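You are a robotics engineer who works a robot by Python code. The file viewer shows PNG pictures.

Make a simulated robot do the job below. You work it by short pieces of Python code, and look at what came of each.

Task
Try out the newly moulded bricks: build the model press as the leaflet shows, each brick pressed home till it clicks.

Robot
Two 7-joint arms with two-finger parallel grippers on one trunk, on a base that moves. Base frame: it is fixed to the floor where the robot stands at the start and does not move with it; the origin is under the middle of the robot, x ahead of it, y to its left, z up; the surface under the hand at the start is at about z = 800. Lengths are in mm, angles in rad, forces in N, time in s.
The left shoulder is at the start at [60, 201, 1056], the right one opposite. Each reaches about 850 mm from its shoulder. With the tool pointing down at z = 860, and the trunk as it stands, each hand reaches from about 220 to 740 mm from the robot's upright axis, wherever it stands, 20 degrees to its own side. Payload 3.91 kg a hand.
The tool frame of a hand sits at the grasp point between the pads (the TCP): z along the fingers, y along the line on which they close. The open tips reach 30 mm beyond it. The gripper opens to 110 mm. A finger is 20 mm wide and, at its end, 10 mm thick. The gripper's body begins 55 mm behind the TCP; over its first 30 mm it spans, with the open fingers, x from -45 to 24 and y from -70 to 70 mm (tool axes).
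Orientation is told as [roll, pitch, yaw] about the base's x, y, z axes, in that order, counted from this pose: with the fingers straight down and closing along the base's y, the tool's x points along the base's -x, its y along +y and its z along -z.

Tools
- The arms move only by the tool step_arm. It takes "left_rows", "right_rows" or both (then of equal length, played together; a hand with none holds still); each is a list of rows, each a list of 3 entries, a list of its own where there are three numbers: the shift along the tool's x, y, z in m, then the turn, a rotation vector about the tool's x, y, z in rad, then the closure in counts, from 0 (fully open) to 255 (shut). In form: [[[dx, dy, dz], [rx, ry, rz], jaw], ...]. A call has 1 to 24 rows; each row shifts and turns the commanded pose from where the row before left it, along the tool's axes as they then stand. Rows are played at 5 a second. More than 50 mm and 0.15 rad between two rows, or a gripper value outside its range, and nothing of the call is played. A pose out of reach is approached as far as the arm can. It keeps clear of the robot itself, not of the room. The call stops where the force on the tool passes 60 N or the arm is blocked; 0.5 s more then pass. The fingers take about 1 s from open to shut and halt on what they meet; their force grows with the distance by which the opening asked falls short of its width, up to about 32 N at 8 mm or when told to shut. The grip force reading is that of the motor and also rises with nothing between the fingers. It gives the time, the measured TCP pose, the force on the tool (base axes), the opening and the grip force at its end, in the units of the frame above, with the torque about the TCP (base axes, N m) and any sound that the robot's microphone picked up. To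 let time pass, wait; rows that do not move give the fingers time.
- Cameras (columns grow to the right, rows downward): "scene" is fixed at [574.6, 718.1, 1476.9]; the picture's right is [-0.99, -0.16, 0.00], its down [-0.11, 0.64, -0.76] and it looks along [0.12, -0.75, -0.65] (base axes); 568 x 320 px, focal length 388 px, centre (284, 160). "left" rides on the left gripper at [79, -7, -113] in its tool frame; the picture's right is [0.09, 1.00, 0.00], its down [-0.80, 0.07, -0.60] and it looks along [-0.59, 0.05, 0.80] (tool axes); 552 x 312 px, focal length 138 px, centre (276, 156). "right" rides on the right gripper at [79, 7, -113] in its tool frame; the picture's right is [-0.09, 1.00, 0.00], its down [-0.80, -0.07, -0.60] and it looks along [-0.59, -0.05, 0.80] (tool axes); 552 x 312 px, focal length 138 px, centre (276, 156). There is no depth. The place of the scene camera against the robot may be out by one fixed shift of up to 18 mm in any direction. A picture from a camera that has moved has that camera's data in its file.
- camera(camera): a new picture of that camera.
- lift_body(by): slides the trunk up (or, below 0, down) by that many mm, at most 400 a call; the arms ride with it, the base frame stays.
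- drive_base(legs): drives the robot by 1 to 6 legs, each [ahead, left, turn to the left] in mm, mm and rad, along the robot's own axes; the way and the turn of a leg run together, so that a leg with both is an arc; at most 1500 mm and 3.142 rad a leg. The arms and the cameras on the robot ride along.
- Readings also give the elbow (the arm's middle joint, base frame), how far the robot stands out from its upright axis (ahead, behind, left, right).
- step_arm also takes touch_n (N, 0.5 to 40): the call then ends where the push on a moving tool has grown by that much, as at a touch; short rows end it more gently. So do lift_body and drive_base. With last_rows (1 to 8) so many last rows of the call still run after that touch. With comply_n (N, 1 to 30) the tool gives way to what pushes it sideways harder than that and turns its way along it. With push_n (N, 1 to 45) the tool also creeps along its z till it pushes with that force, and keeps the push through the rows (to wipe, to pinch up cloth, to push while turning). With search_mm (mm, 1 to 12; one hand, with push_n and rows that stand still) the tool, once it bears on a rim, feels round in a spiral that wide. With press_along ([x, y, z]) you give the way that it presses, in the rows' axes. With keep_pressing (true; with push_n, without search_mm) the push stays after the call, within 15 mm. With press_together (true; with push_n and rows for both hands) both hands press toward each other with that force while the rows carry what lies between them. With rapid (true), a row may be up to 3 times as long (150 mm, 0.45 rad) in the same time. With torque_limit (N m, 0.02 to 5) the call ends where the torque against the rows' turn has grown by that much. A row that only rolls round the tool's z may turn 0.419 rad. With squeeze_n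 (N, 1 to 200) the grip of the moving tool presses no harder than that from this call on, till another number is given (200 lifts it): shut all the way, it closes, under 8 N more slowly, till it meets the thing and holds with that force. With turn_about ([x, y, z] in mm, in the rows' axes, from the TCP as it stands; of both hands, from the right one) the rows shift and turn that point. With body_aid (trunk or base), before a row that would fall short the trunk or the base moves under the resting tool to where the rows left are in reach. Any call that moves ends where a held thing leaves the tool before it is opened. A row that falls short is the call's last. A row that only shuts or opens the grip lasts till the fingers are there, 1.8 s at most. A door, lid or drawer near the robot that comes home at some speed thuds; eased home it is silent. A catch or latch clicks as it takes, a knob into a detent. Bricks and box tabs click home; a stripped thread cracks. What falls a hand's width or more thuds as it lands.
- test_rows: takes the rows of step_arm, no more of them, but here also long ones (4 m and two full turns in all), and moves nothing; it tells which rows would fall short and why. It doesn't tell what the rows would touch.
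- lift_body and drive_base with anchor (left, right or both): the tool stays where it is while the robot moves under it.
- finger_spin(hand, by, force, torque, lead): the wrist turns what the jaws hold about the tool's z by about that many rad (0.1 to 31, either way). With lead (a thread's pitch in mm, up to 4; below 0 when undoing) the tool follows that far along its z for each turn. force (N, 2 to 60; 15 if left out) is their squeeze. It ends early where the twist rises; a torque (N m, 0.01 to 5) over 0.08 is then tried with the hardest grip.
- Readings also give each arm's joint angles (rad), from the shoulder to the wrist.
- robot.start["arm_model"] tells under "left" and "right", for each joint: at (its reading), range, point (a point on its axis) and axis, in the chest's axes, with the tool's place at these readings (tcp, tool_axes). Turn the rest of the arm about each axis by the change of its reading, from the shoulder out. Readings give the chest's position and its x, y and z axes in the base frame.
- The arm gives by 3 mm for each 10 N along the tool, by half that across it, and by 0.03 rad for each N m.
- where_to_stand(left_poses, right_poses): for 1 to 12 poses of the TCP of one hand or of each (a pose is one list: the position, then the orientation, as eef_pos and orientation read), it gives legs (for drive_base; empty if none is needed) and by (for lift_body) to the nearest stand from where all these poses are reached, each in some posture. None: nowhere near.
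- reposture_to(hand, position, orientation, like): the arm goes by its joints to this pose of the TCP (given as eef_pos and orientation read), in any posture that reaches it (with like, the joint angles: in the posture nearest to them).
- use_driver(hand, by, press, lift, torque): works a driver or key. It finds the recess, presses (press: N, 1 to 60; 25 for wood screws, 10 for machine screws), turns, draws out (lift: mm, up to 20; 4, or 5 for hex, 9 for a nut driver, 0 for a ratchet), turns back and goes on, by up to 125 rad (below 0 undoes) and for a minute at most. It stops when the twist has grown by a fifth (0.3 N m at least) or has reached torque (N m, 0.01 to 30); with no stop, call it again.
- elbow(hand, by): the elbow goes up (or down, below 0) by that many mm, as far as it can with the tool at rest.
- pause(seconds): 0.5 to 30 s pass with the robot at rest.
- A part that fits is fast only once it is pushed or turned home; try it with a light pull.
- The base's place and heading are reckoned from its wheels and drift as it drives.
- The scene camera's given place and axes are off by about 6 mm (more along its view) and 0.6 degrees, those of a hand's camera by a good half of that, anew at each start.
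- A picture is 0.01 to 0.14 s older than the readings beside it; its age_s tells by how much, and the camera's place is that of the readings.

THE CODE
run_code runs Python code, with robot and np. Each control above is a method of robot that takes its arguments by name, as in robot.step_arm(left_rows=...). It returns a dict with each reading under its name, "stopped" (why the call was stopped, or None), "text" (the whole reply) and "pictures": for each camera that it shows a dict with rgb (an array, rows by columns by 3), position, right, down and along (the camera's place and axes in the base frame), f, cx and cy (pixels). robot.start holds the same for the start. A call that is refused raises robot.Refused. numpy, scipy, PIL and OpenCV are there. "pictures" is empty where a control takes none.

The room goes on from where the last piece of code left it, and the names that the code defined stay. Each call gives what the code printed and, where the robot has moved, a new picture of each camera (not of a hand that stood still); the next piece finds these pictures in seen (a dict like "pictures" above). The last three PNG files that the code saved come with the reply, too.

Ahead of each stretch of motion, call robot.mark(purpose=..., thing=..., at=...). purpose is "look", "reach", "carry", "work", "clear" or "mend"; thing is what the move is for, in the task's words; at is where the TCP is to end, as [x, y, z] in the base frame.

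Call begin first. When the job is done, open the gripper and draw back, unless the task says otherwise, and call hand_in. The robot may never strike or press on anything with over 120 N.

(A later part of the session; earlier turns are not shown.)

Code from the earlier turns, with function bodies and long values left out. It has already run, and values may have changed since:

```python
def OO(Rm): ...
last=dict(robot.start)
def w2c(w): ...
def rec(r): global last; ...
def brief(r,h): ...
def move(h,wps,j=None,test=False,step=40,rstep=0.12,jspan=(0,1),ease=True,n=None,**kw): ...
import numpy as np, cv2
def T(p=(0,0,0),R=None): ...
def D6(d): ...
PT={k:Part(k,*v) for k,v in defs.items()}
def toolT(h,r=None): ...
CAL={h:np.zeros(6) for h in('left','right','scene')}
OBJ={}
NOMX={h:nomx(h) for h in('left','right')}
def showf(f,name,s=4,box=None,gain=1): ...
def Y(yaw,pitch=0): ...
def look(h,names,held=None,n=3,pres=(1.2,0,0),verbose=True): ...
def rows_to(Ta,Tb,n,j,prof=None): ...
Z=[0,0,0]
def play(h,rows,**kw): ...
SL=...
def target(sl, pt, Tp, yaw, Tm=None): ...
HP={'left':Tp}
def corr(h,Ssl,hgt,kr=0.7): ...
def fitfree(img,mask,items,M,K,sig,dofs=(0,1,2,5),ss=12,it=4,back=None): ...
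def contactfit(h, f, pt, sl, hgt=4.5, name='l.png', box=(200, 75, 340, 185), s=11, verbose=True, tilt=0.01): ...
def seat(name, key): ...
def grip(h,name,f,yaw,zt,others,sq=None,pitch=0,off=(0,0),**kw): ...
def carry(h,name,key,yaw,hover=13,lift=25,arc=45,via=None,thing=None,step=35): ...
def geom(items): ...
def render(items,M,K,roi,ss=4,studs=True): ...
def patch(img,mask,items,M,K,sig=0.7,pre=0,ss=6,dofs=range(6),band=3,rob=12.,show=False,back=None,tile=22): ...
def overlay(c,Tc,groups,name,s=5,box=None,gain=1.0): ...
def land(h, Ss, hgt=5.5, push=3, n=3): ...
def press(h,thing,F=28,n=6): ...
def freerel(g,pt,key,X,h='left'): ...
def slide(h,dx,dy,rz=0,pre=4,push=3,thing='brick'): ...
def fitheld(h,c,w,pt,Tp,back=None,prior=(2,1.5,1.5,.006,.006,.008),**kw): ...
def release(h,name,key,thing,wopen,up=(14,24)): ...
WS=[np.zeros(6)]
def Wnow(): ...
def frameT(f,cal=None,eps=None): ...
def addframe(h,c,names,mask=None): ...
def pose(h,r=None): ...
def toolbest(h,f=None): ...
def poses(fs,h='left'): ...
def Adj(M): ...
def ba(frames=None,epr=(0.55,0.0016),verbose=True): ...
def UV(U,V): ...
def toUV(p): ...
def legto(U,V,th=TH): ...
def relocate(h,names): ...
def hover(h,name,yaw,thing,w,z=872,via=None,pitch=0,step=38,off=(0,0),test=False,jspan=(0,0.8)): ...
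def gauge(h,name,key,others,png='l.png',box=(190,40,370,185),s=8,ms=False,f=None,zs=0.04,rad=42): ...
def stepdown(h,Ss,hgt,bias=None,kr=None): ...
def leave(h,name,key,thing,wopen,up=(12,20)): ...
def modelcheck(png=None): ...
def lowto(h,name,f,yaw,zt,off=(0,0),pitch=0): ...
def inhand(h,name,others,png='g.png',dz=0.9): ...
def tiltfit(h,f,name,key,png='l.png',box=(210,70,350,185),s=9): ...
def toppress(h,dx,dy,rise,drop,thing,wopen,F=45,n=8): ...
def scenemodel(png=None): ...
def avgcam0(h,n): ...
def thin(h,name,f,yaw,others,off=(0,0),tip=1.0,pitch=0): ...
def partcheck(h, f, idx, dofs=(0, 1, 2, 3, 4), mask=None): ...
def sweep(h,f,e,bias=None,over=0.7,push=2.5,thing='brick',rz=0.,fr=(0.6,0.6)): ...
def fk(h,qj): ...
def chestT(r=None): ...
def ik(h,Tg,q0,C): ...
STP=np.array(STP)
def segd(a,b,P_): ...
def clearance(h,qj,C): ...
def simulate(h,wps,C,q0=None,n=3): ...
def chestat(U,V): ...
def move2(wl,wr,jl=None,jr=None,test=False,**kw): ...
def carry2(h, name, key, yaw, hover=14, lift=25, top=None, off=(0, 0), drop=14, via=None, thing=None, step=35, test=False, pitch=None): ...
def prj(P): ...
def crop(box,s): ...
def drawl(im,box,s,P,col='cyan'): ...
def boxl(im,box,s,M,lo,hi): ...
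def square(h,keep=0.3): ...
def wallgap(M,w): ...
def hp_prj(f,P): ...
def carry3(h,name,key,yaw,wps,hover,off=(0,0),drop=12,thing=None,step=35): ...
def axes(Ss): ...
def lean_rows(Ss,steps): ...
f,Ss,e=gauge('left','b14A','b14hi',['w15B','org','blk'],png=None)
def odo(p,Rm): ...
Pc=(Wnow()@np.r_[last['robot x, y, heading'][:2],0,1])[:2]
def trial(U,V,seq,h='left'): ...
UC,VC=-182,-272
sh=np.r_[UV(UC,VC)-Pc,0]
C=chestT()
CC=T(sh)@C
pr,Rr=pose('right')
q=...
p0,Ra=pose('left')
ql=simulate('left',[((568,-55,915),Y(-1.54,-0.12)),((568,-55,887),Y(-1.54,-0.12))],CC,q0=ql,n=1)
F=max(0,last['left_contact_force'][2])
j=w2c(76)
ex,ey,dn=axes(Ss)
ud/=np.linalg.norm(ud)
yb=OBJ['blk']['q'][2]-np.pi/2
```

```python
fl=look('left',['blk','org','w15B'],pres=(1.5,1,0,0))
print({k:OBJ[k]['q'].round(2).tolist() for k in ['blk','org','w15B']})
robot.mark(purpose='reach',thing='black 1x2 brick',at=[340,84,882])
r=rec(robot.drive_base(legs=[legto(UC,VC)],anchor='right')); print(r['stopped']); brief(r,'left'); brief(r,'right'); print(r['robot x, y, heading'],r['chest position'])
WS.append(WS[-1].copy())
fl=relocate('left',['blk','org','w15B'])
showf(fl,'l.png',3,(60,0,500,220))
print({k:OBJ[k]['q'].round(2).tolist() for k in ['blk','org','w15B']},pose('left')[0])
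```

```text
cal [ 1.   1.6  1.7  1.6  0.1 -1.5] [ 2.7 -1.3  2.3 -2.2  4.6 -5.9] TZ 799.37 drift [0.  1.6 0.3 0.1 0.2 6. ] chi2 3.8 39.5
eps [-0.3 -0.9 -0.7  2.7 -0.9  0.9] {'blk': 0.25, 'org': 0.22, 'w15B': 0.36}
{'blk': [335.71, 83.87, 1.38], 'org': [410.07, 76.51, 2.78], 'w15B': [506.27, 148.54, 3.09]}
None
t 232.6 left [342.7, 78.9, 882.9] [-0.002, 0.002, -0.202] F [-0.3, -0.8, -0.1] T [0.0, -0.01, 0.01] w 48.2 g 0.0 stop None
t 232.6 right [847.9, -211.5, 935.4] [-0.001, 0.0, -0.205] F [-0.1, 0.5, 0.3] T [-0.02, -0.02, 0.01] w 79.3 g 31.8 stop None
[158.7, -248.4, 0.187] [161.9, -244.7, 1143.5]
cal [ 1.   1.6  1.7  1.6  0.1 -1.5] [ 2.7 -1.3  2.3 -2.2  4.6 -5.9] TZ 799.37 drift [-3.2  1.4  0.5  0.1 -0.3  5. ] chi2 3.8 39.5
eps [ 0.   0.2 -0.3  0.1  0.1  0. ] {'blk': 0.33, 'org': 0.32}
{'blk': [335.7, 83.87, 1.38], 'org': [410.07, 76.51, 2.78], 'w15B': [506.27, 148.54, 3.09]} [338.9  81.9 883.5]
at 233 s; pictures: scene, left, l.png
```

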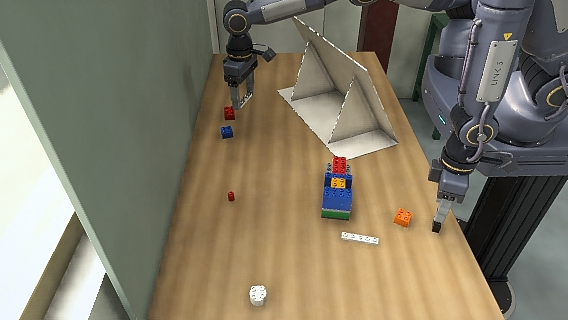

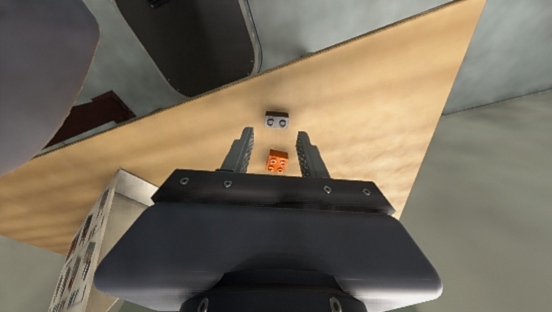

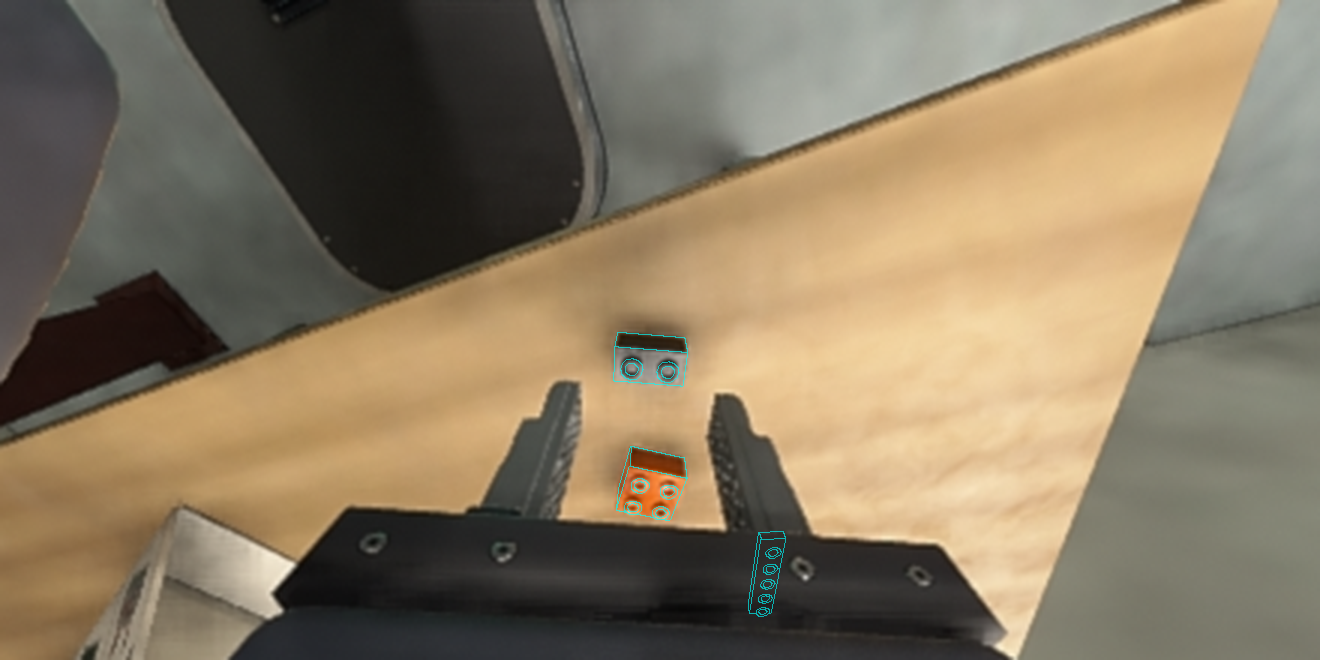

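```python
g=grip('left','blk',fl,OBJ['blk']['q'][2]-np.pi/2,36.5,['org','w15B'],off=(-4.2,0))
Tt=target(SL['blk'],PT['blk'],HP['left'],-1.54); print(Tt[:3,3],OO(Tt[:3,:3]))
p0,Ra=pose('left')
wps=[(p0+[2,0,30],Ra),((450,20,918),Y(-0.85)),(Tt[:3,3]+[0,-3,34],Tt[:3,:3]),(Tt[:3,3]+[0,-3,12],Tt[:3,:3])]
simulate('left',wps,chestT(),n=2); move('left',wps,test=True)
```

```text
t 234.4 left [342.4, 80.4, 836.2] [-0.007, -0.006, -0.192] F [0.2, -0.4, 3.7] T [-0.02, 0.09, -0.04] w 31.1 g 31.5 stop None
    ["left joints allow a turn about the tool's z of: [4.014, -0.698]"]
held blk in tool [3.42, 0.43, 35.05] turn 1.570 cost 0.24 tool z 835.3 | free fit [2.57, 0.41, 36.57] sd z 0.47
[568.  -57.1 885.6] [-0.  -0.  -1.5]
[339.  84. 852.] err 0.0 stand body 209, wall upper 469, elbow [ 404.   94. 1362.] [0.01, 0.81, -0.59, 2.47, -0.51, -0.22, -0.28]
[341.  84. 867.] err 0.0 stand body 207, wall upper 488, elbow [ 385.   92. 1380.] [-0.01, 0.73, -0.59, 2.48, -0.53, -0.15, -0.28]
[395.  52. 892.] err 0.0 stand body 161, wall body 469, elbow [ 369.   59. 1408.] [-0.19, 0.66, -0.49, 2.4, -0.56, 0.08, -0.35]
[450.  20. 918.] err 0.3 stand body 119, wall body 414, elbow [ 355.   56. 1418.] [-0.22, 0.61, -0.29, 2.27, -0.6, 0.33, -0.48]
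[509. -20. 919.] err 0.2 stand wrist 64, wall body 361, elbow [ 383.   52. 1400.] [-0.2, 0.71, -0.1, 2.08, -0.63, 0.49, -0.69]
[568. -60. 920.] err 0.1 stand wrist 32, wall body 314, elbow [ 414.   48. 1373.] [-0.18, 0.83, 0.06, 1.85, -0.66, 0.65, -0.95]
[568. -60. 909.] err 0.2 stand wrist 32, wall body 315, elbow [ 420.   46. 1367.] [-0.18, 0.86, 0.04, 1.85, -0.67, 0.62, -0.94]
[568. -60. 898.] err 0.2 stand wrist 32, wall body 315, elbow [ 427.   44. 1361.] [-0.18, 0.89, 0.03, 1.85, -0.68, 0.6, -0.93]
15 every row is in reach
at 234 s; pictures: scene, left, g.png
```

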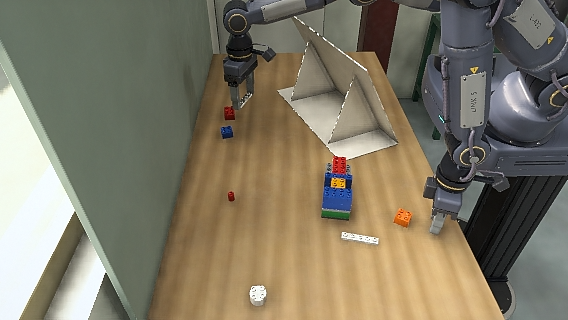

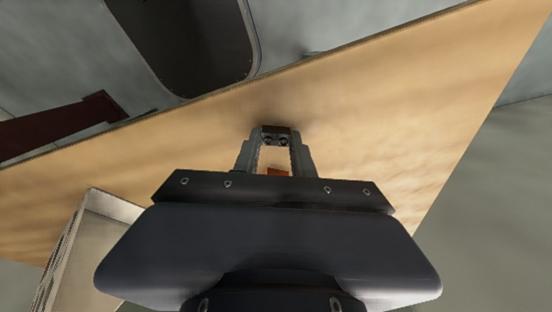

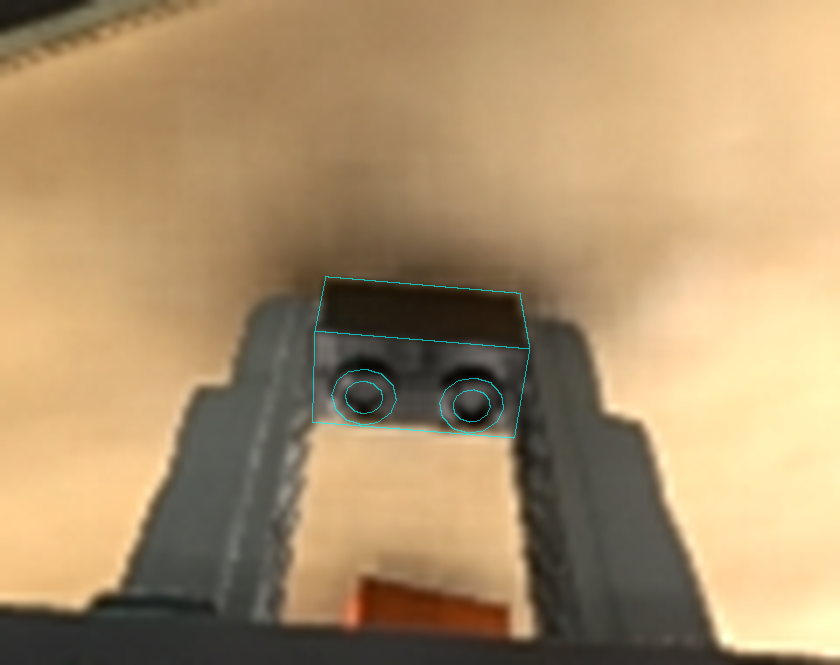

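```python
def gaugefix(h,name,key,others,**kw):
    # the held part is partly hidden: keep its place in the hand as it was
    global fitheld
    keep=fitheld; fitheld=lambda h_,c,w,pt,X,**k:(X,0.,None)
    try: return gauge(h,name,key,others,**kw)
    finally: fitheld=keep
X=HP['left'].copy(); X[:3,3]=[3.15,0.42,35.55]; HP['left']=X
p0,Ra=pose('left')
r=carry3('left','blk','blk',-1.54,[(p0+[2,0,30],Ra),((450,20,918),Y(-0.85))],hover=13,off=(-4,0),drop=21,thing='black 1x2 brick')
f,Ss,e=gaugefix('left','blk','blk',['b24B'][:0]+['sb','rr'],ms=True,box=(200,40,360,185))
```

```text
target [568.  -56.8 886.1] [   -4.3    -4.7 -1544. ]
t 237.6 left [574.1, -67.2, 895.0] [-0.005, 0.002, -1.547] F [0.3, 0.2, -0.8] T [0.02, -0.01, -0.02] w 30.8 g 32.0 stop None
    ["left joints allow a turn about the tool's z of: [2.443, -5.411]"]
model refit [-0.1  0.5  0.4 -1.  -1.6 -1.4] local [-0.07, 0.08] 0.31 | held change [0. 0. 0. 0.] 0.0
  OFF SLOT: tool x -4.43  tool y 5.07  height 7.59 | tilt 5.3 2.1  turn 4.9 mrad
at 238 s; pictures: scene, left, l.png
```

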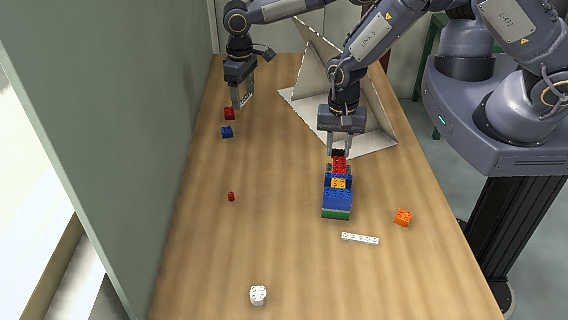

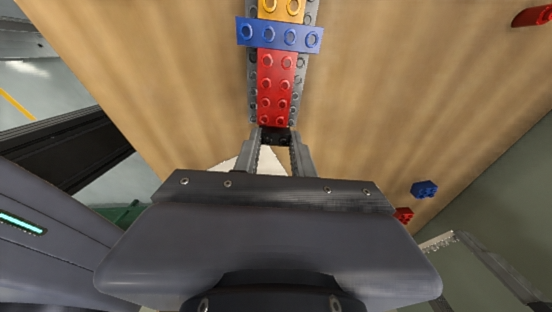

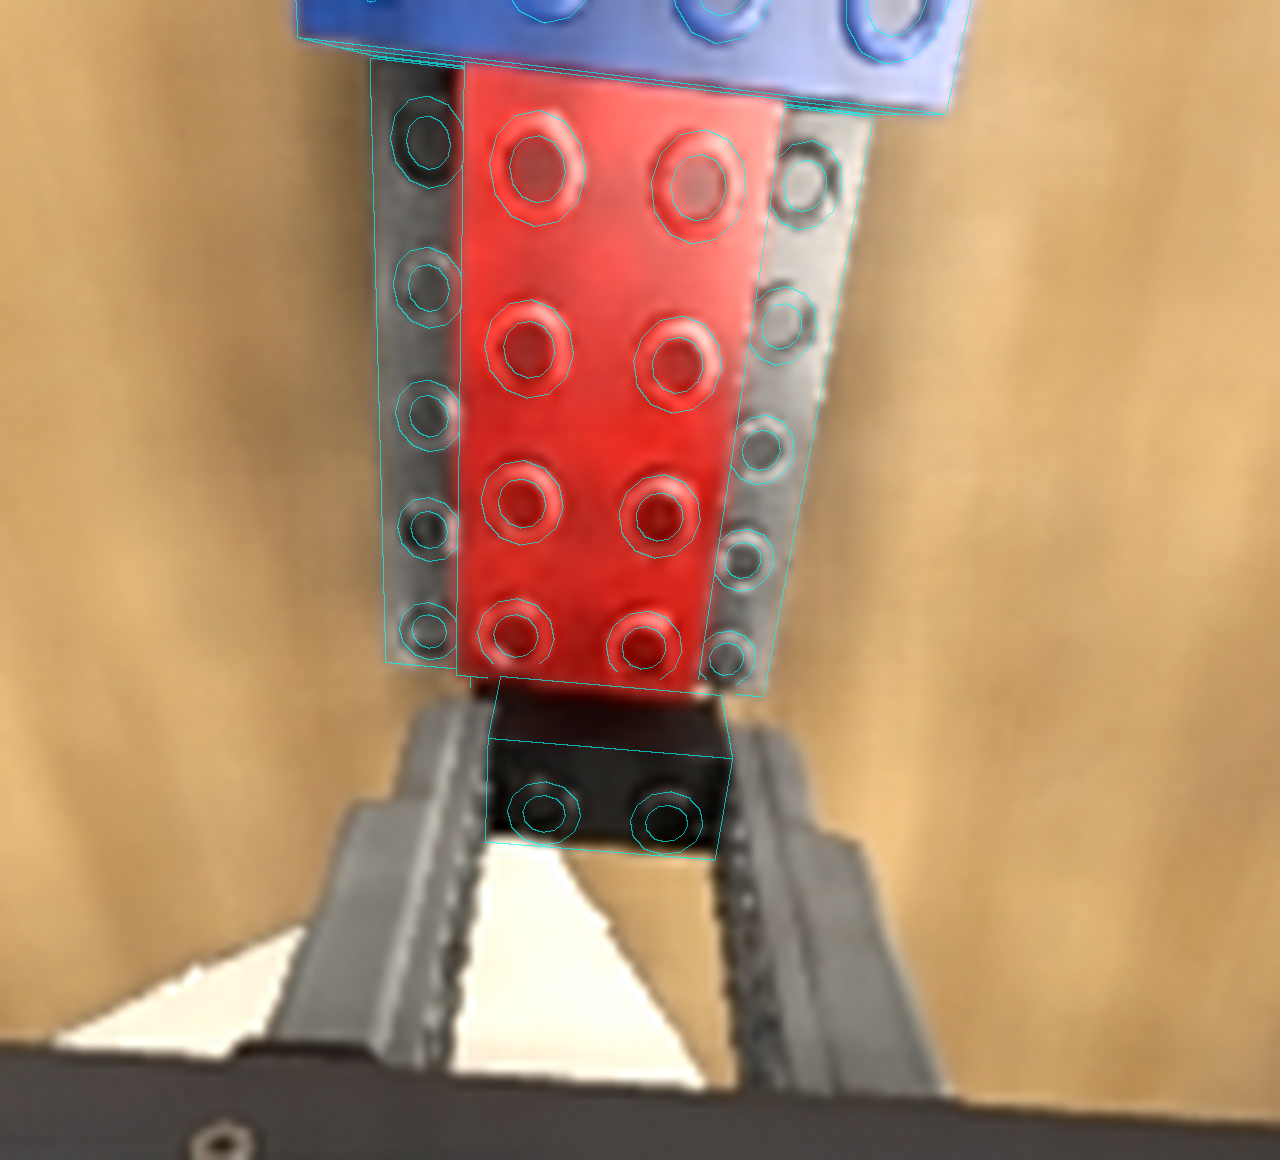

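```python
X0=HP['left'].copy()
f,Ss,e=gauge('left','blk','blk',[],f=f,box=(240,100,315,160),s=16)
X=tiltfit('left',f,'blk','blk',png='t.png',box=(240,100,315,160),s=16)
overlay(g['c'],NOMX['left']@D6(CAL['left']),[([(PT['blk'],np.eye(4))],X0)],'g.png',16,(240,100,315,160),1.2);
```

```text
model refit [-0.1  0.5  0.4 -1.  -1.6 -1.4] local [-0.07, 0.08] 0.31 | held change [-0.1  0.2 -0.   8.4] 0.45
  OFF SLOT: tool x -4.24  tool y 5.01  height 7.58 | tilt 5.3 2.0  turn 13.3 mrad
free fit off slot [   5.4   -5.7    8.4 -150.9   -8.9   15.4] sd [ 0.4  0.2  0.5 11.9 20.8 10.5] 0.32
  corner at tool [ -6. -15.] gap 9.50  corner at tool [ 10. -15.] gap 7.09  corner at tool [-6. 17.] gap 9.74  corner at tool [10. 17.] gap 7.34
at 238 s; pictures: l.png, t.png, g.png
```

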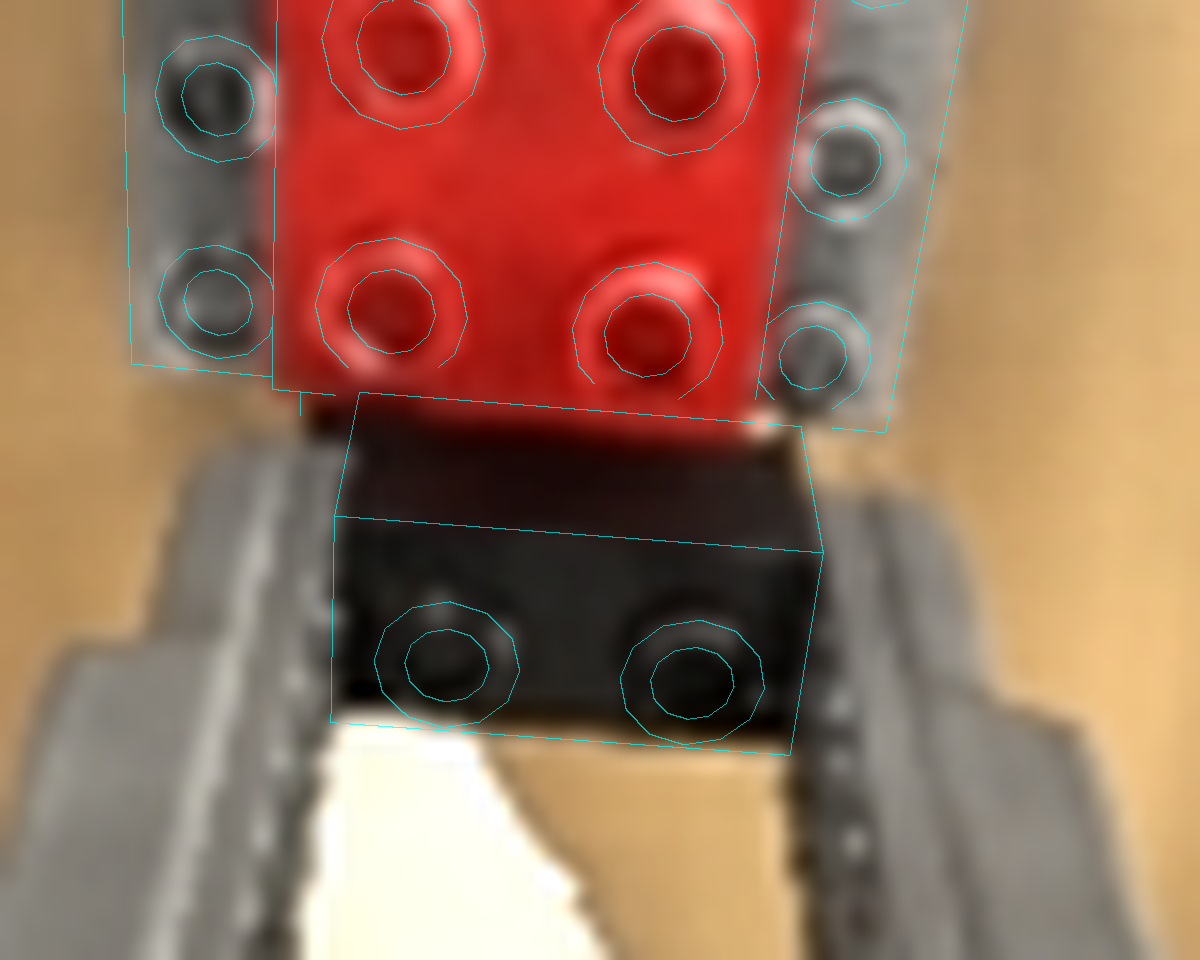

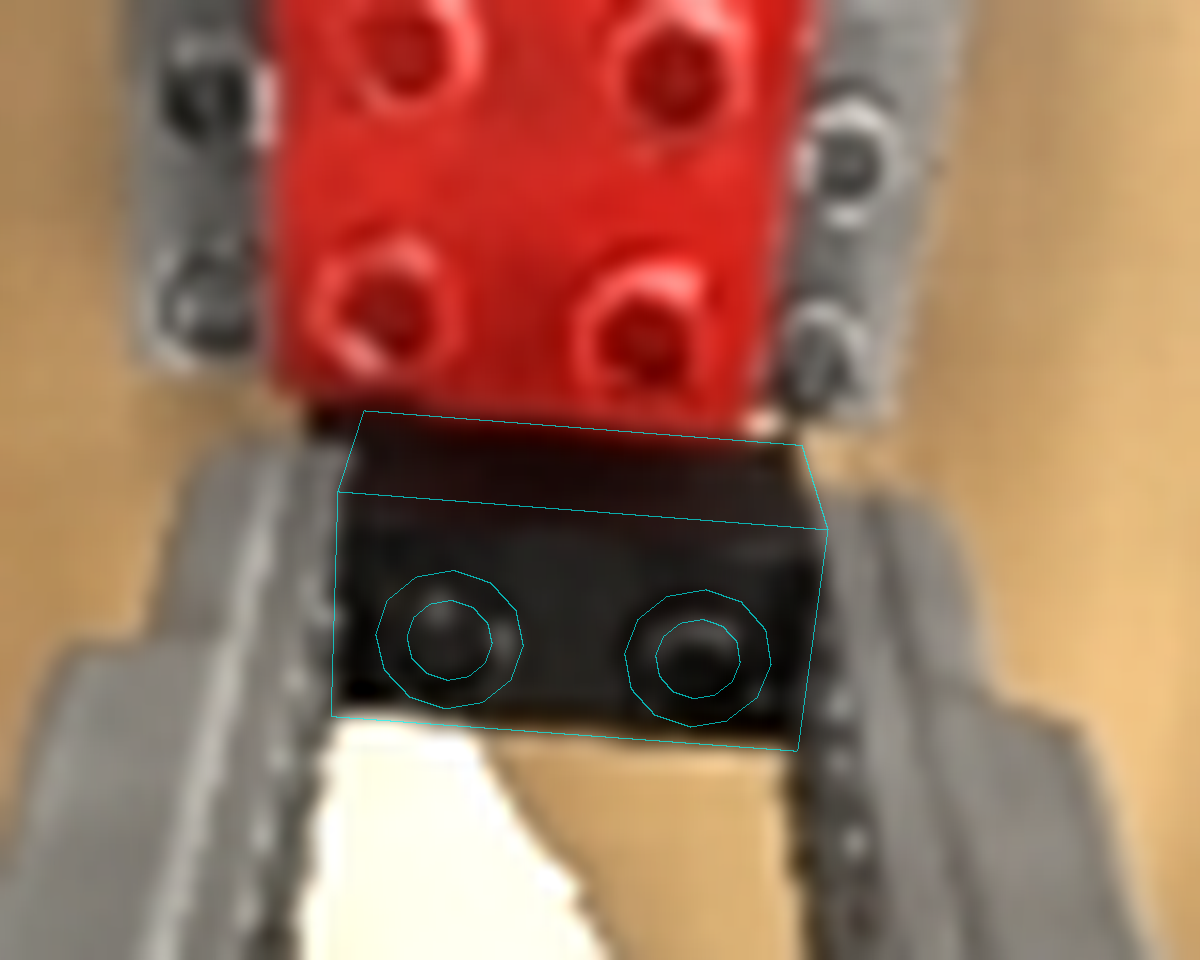

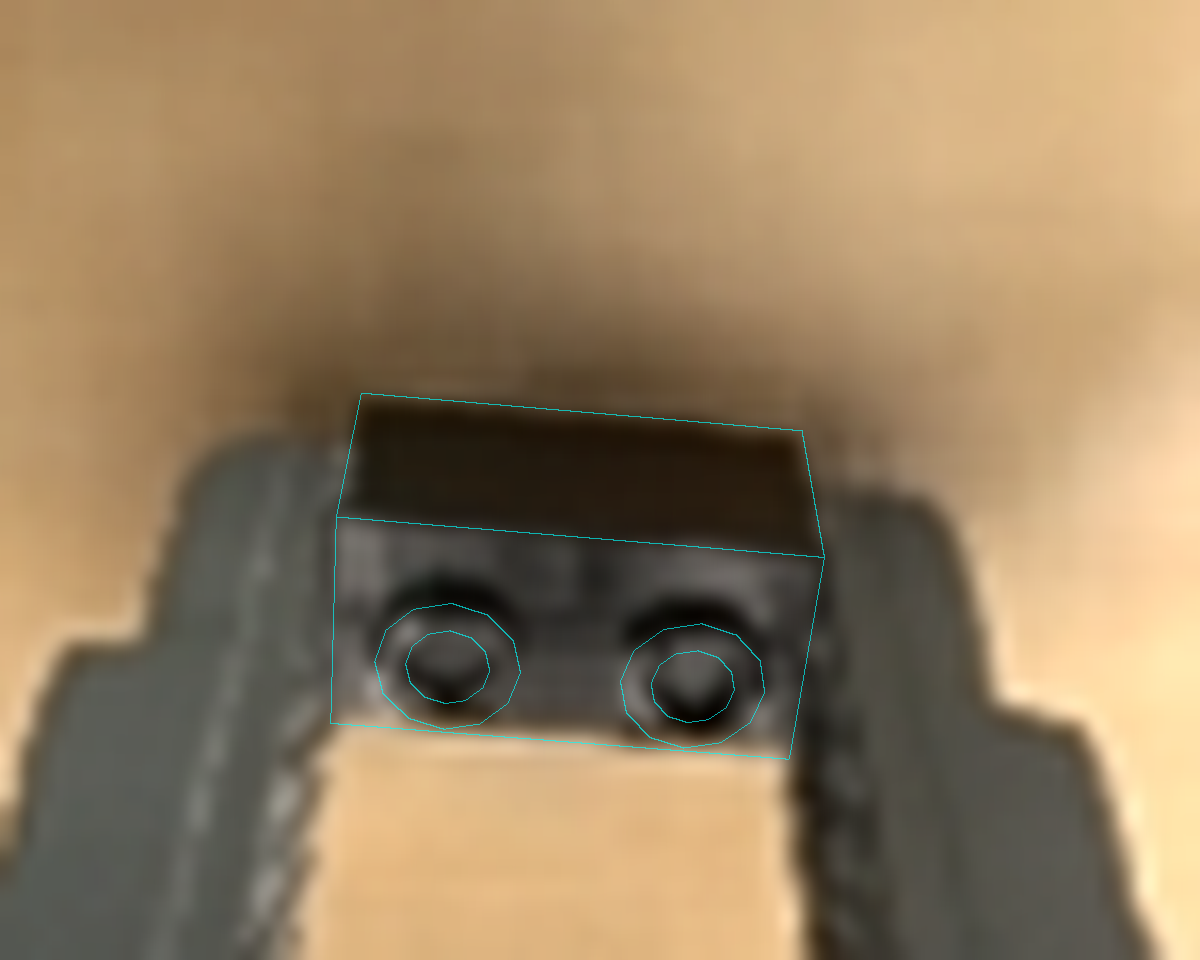

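```python
HP['left']=X0.copy()
r=play('left',[[[0.0022,-0.0034,0],[0,0,0.002],255],[[0.0008,-0.0013,0.0005],Z,255]])
f,Ss,e=gaugefix('left','blk','blk',['sb','rr'],png=None)
```

```text
t 238.3 left [568.5, -61.6, 894.3] [-0.006, 0.001, -1.55] F [-0.2, 0.3, 0.6] T [0.03, 0.02, -0.02] w 30.7 g 32.7 stop None
    ["left joints allow a turn about the tool's z of: [2.443, -5.411]"]
model refit [-0.3  0.4  0.4 -1.5 -0.2 -0.7] local [0.05, 0.05] 0.3 | held change [ 0.  0.  0. -0.] 0.0
  OFF SLOT: tool x -1.06  tool y 0.84  height 8.42 | tilt 7.2 1.1  turn 5.9 mrad
at 238 s; pictures: scene, left
```

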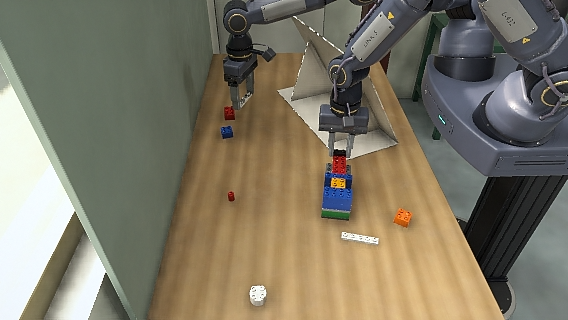

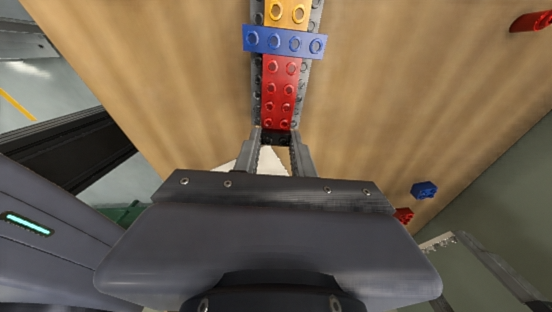

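```python
r=sweep('left',f,e,bias=(0,0.25),thing='black 1x2 brick',over=0.4,fr=(0.4,0.7))
f,Ss,e=gaugefix('left','blk','blk',['sb','rr'],box=(240,100,315,160),s=16)
```

```text
t 240.3 left [566.5, -61.5, 889.2] [-0.004, 0.001, -1.55] F [0.9, 0.1, 2.9] T [0.0, -0.04, -0.02] w 30.7 g 31.8 stop None
    ["left joints allow a turn about the tool's z of: [2.443, -5.411]"]
model refit [ 0.4  1.2  0.6 -0.4  1.4 -3.6] local [-0.05, 0.42] 0.44 | held change [0. 0. 0. 0.] 0.0
  OFF SLOT: tool x -0.80  tool y 0.04  height 2.95 | tilt 7.0 -0.2  turn 7.2 mrad
at 240 s; pictures: scene, left, l.png
```

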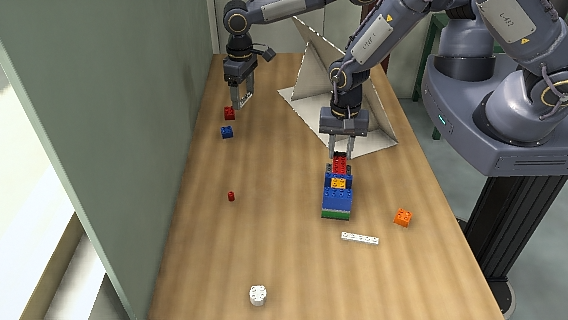

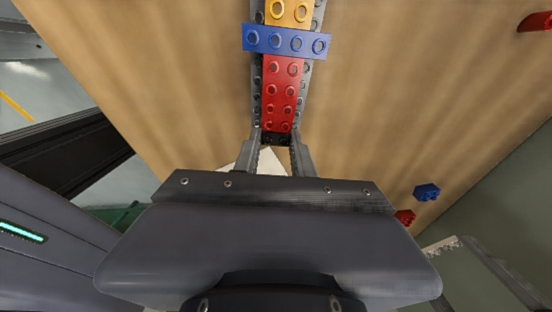

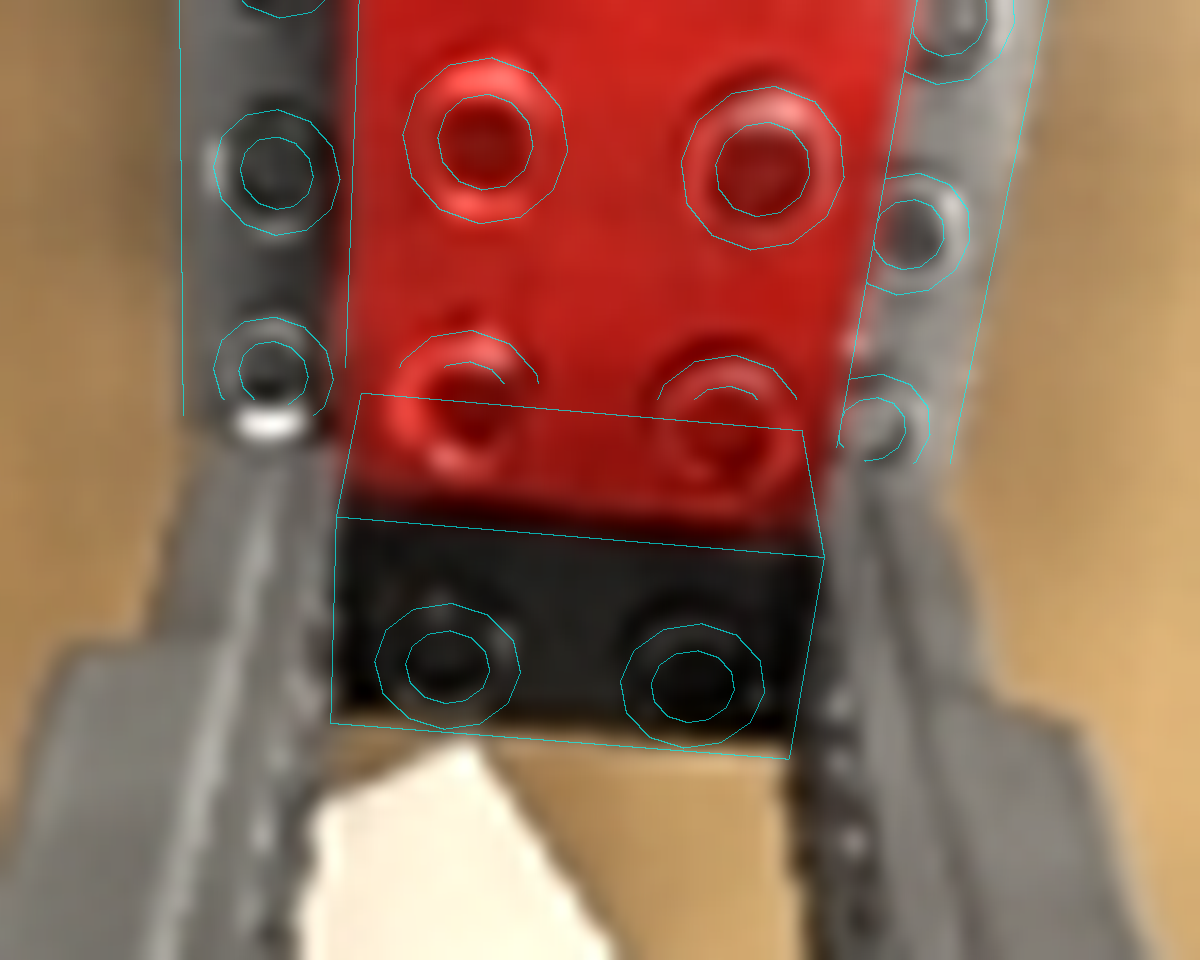

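```python
r=press('left','black 1x2 brick',20,6)
f,Ss,e=gaugefix('left','blk','blk',['sb','rr'],box=(240,100,315,160),s=16)
```

```text
t 241.9 left [566.7, -60.7, 885.2] [-0.006, 0.001, -1.552] F [-1.1, -0.8, 18.9] T [0.02, 0.15, 0.04] w 30.7 g 31.8 stop None
    ["left joints allow a turn about the tool's z of: [2.443, -5.411]", 'heard: click']
mean [-1.36, -0.04, 15.7]
model refit [-0.4  0.4  0.4 -1.1  0.2 -1.1] local [0.0, 0.05] 0.32 | held change [-0.  0.  0. -0.] 0.0
  OFF SLOT: tool x -0.97  tool y 0.13  height -0.99 | tilt 6.6 0.8  turn 6.4 mrad
at 242 s; pictures: scene, left, l.png
```

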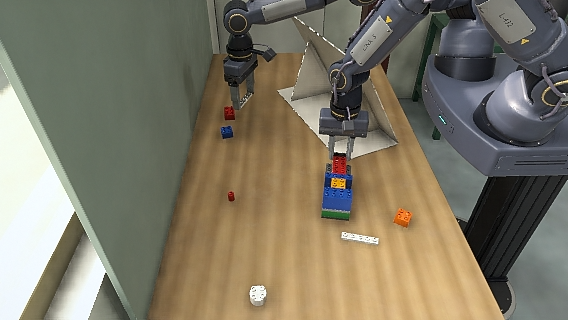

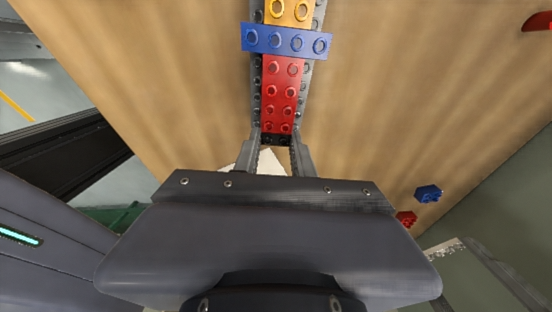

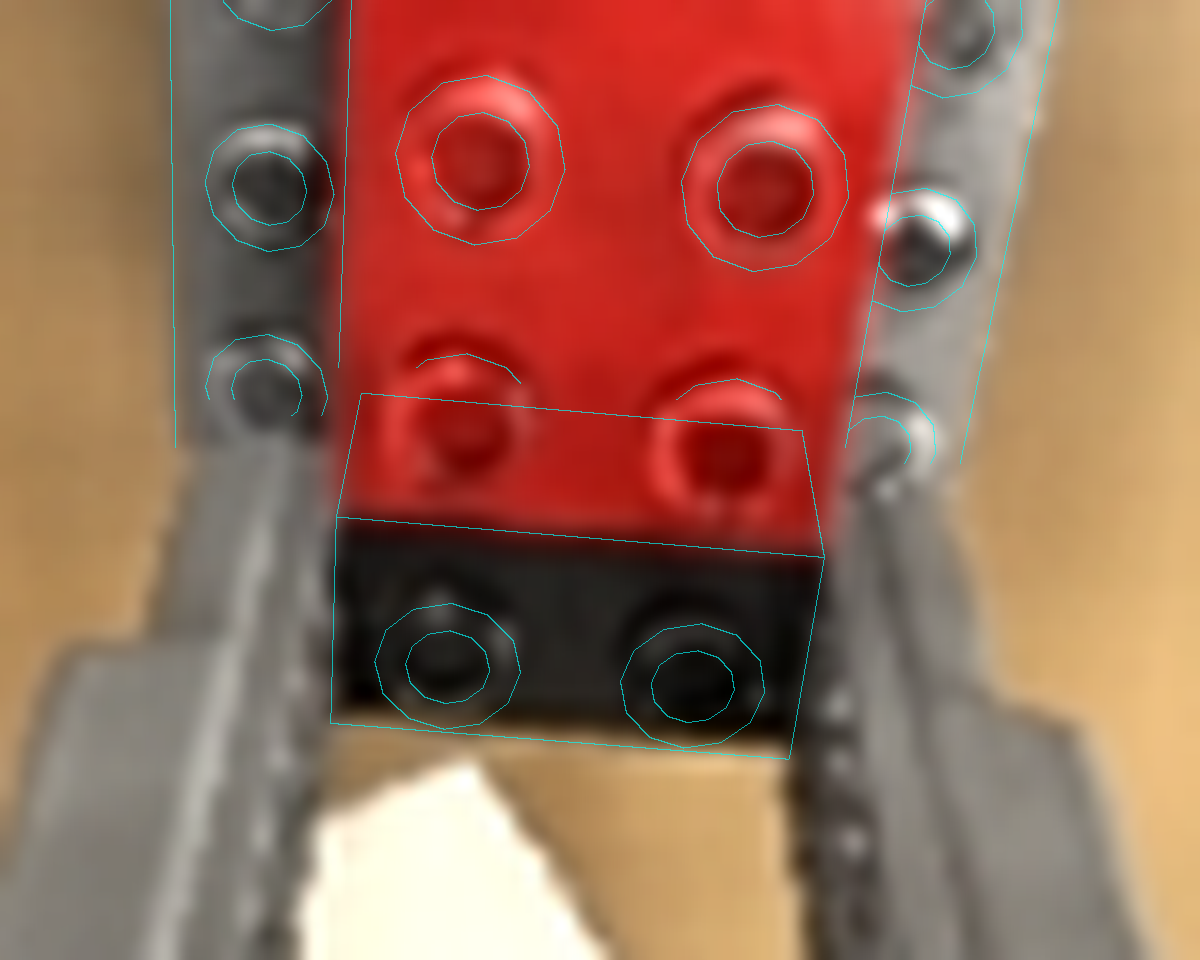

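```python
r=leave('left','blk','blk','black 1x2 brick',44,up=(12,18))
r=hover('left','w15B',OBJ['w15B']['q'][2]-np.pi/2-np.pi,'white 1x5 plate',97,z=862,via=[((540,40,920),Y(-1.58)),((508,135,912),Y(-1.62))],off=(-1.5,0),jspan=(0.1,0.8))
fl=look('left',['w15B','org','wr','base'],pres=(1.5,1,0,0))
showf(fl,'l.png',4,(120,30,440,210))
print({k:OBJ[k]['q'].round(2).tolist() for k in ['base','w15B','org']})
```

```text
t 243.3 left [567.2, -61.8, 916.7] [-0.008, 0.003, -1.548] F [0.6, 0.2, -0.8] T [0.01, -0.01, -0.03] w 43.9 g 0.0 stop None
    ["left joints allow a turn about the tool's z of: [2.443, -5.411]"]
t 245.4 left [509.3, 143.6, 861.3] [0.003, -0.002, -1.633] F [-0.9, -0.1, -0.7] T [-0.03, 0.0, 0.01] w 97.2 g 0.0 stop None
    ["left joints allow a turn about the tool's z of: [1.745, -6.109]"]
cal [ 1.   1.5  1.7  1.5  0.1 -1.5] [ 2.7 -1.3  2.3 -2.2  4.5 -5.9] TZ 799.36 drift [-1.7  0.5 -0.1 -0.5 -0.4  7.7] chi2 3.7 39.5
eps [ 0.5 -0.3 -0.3  0.3  0.9  0.2] {'w15B': 0.58, 'base': 0.19}
{'base': [566.68, 18.72, 1.61], 'w15B': [506.23, 148.55, 3.09], 'org': [410.06, 76.53, 2.78]}
at 245 s; pictures: scene, left, l.png
```

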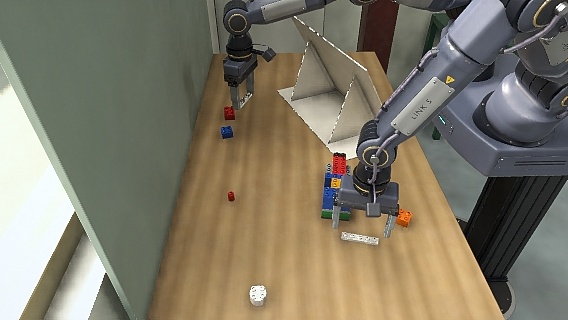

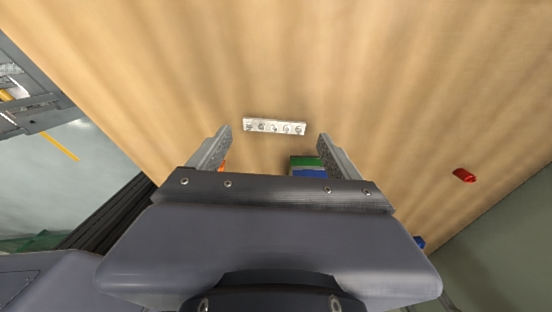

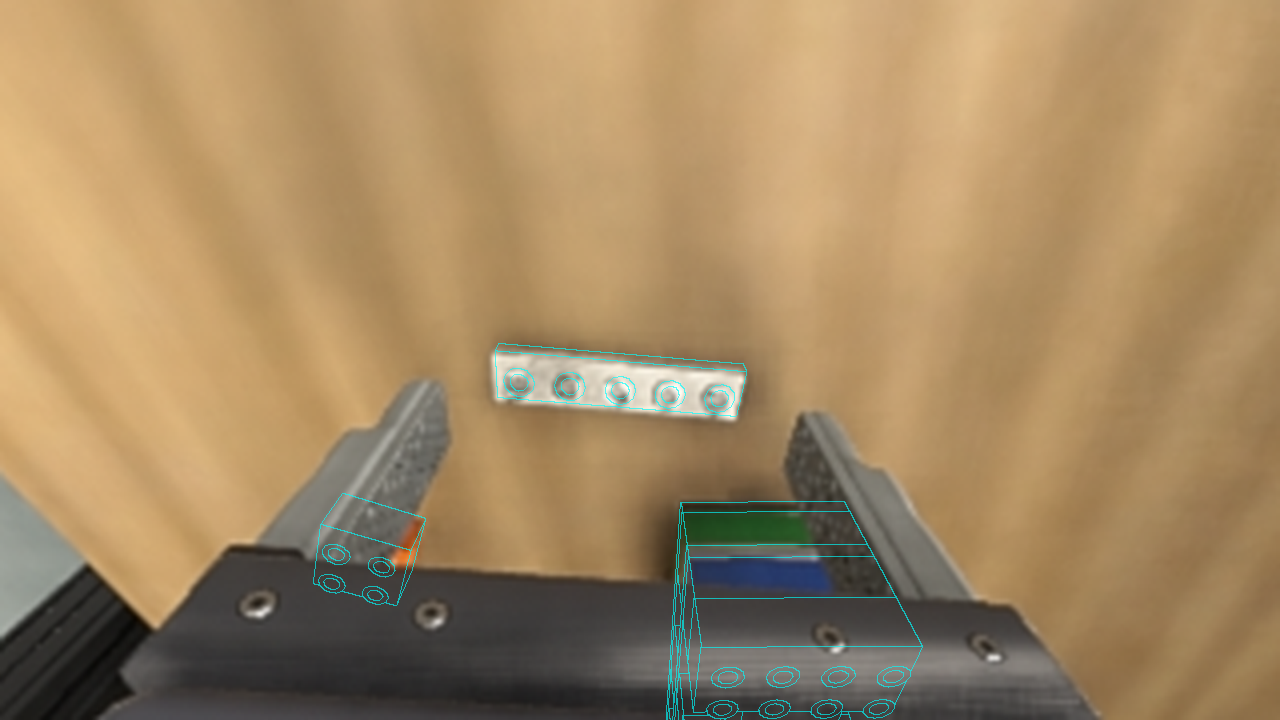

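```python
robot.mark(purpose='reach',thing='white 1x5 plate',at=[506,147,831])
g=thin('left','w15B',fl,OBJ['w15B']['q'][2]-1.5*np.pi,['org','base'],off=(-1.8,0),tip=1.6)
Tt=target(SL['w15b'],PT['w15B'],HP['left'],0.03); print(Tt[:3,3],OO(Tt[:3,:3]))
```

```text
t 246.2 left [508.9, 142.9, 833.9] [0.003, -0.002, -1.633] F [0.8, 0.5, -0.1] T [0.0, 0.01, -0.01] w 97.2 g 0.1 stop None
    ["left joints allow a turn about the tool's z of: [1.745, -6.109]"]
rest [-0.   1.3  3.3]
t 247.6 left [509.7, 142.4, 831.1] [-0.004, -0.001, -1.627] F [0.7, 0.3, -0.4] T [0.0, 0.03, -0.01] w 79.0 g 32.0 stop None
    ["left joints allow a turn about the tool's z of: [1.745, -6.109]"]
held w15B in tool [0.78, 0.44, 30.57] turn -1.575 cost 0.40 tool z 830.6 | free fit [0.78, 0.46, 30.55] sd z 0.27
[589.4  59.  900.3] [-0.  0.  0.]
at 248 s; pictures: scene, left, g.png
```

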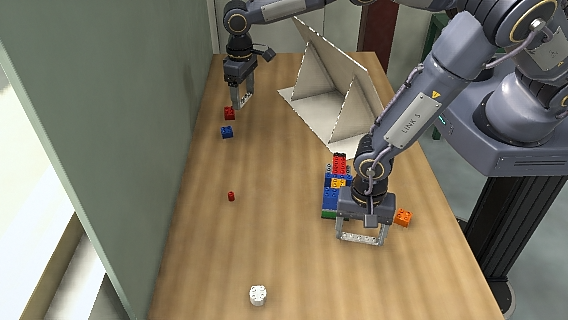

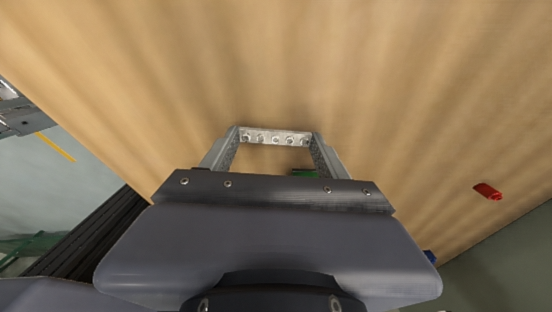

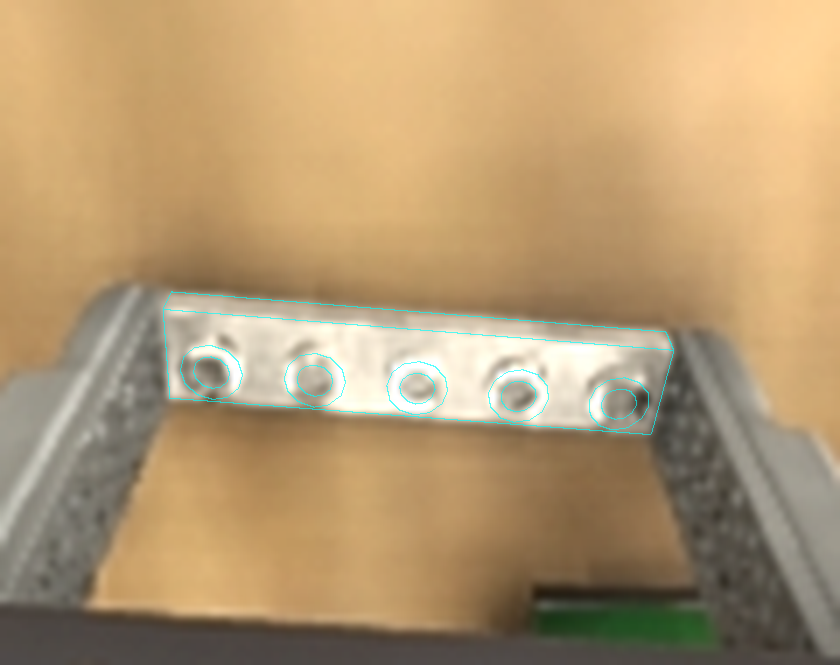

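```python
square('left')
p0,Ra=pose('left')
r=carry3('left','w15B','w15b',0.03,[(p0+[0,2,48],Ra),((528,135,918),Y(-1.15))],hover=12,drop=10,thing='white 1x5 plate',step=30)
f,Ss,e=gauge('left','w15B','w15b',['org','rr'])
```

```text
target [589.4  59.  900.3] [-3.2  1.1 44.6]
t 251.4 left [591.9, 53.4, 911.3] [-0.004, 0.003, 0.035] F [0.2, 0.1, -0.1] T [-0.02, 0.01, -0.01] w 79.0 g 31.9 stop None
    ["left joints allow a turn about the tool's z of: [3.665, -4.014]"]
model refit [ 0.6  0.5  0.2  0.1 -0.   3. ] local [0.38, 0.41] 0.66 | held change [ 0. -0. -0.  8.] 0.39
  OFF SLOT: tool x -1.98  tool y -1.52  height 10.41 | tilt -1.1 -0.4  turn 4.8 mrad
at 251 s; pictures: scene, left, l.png
```

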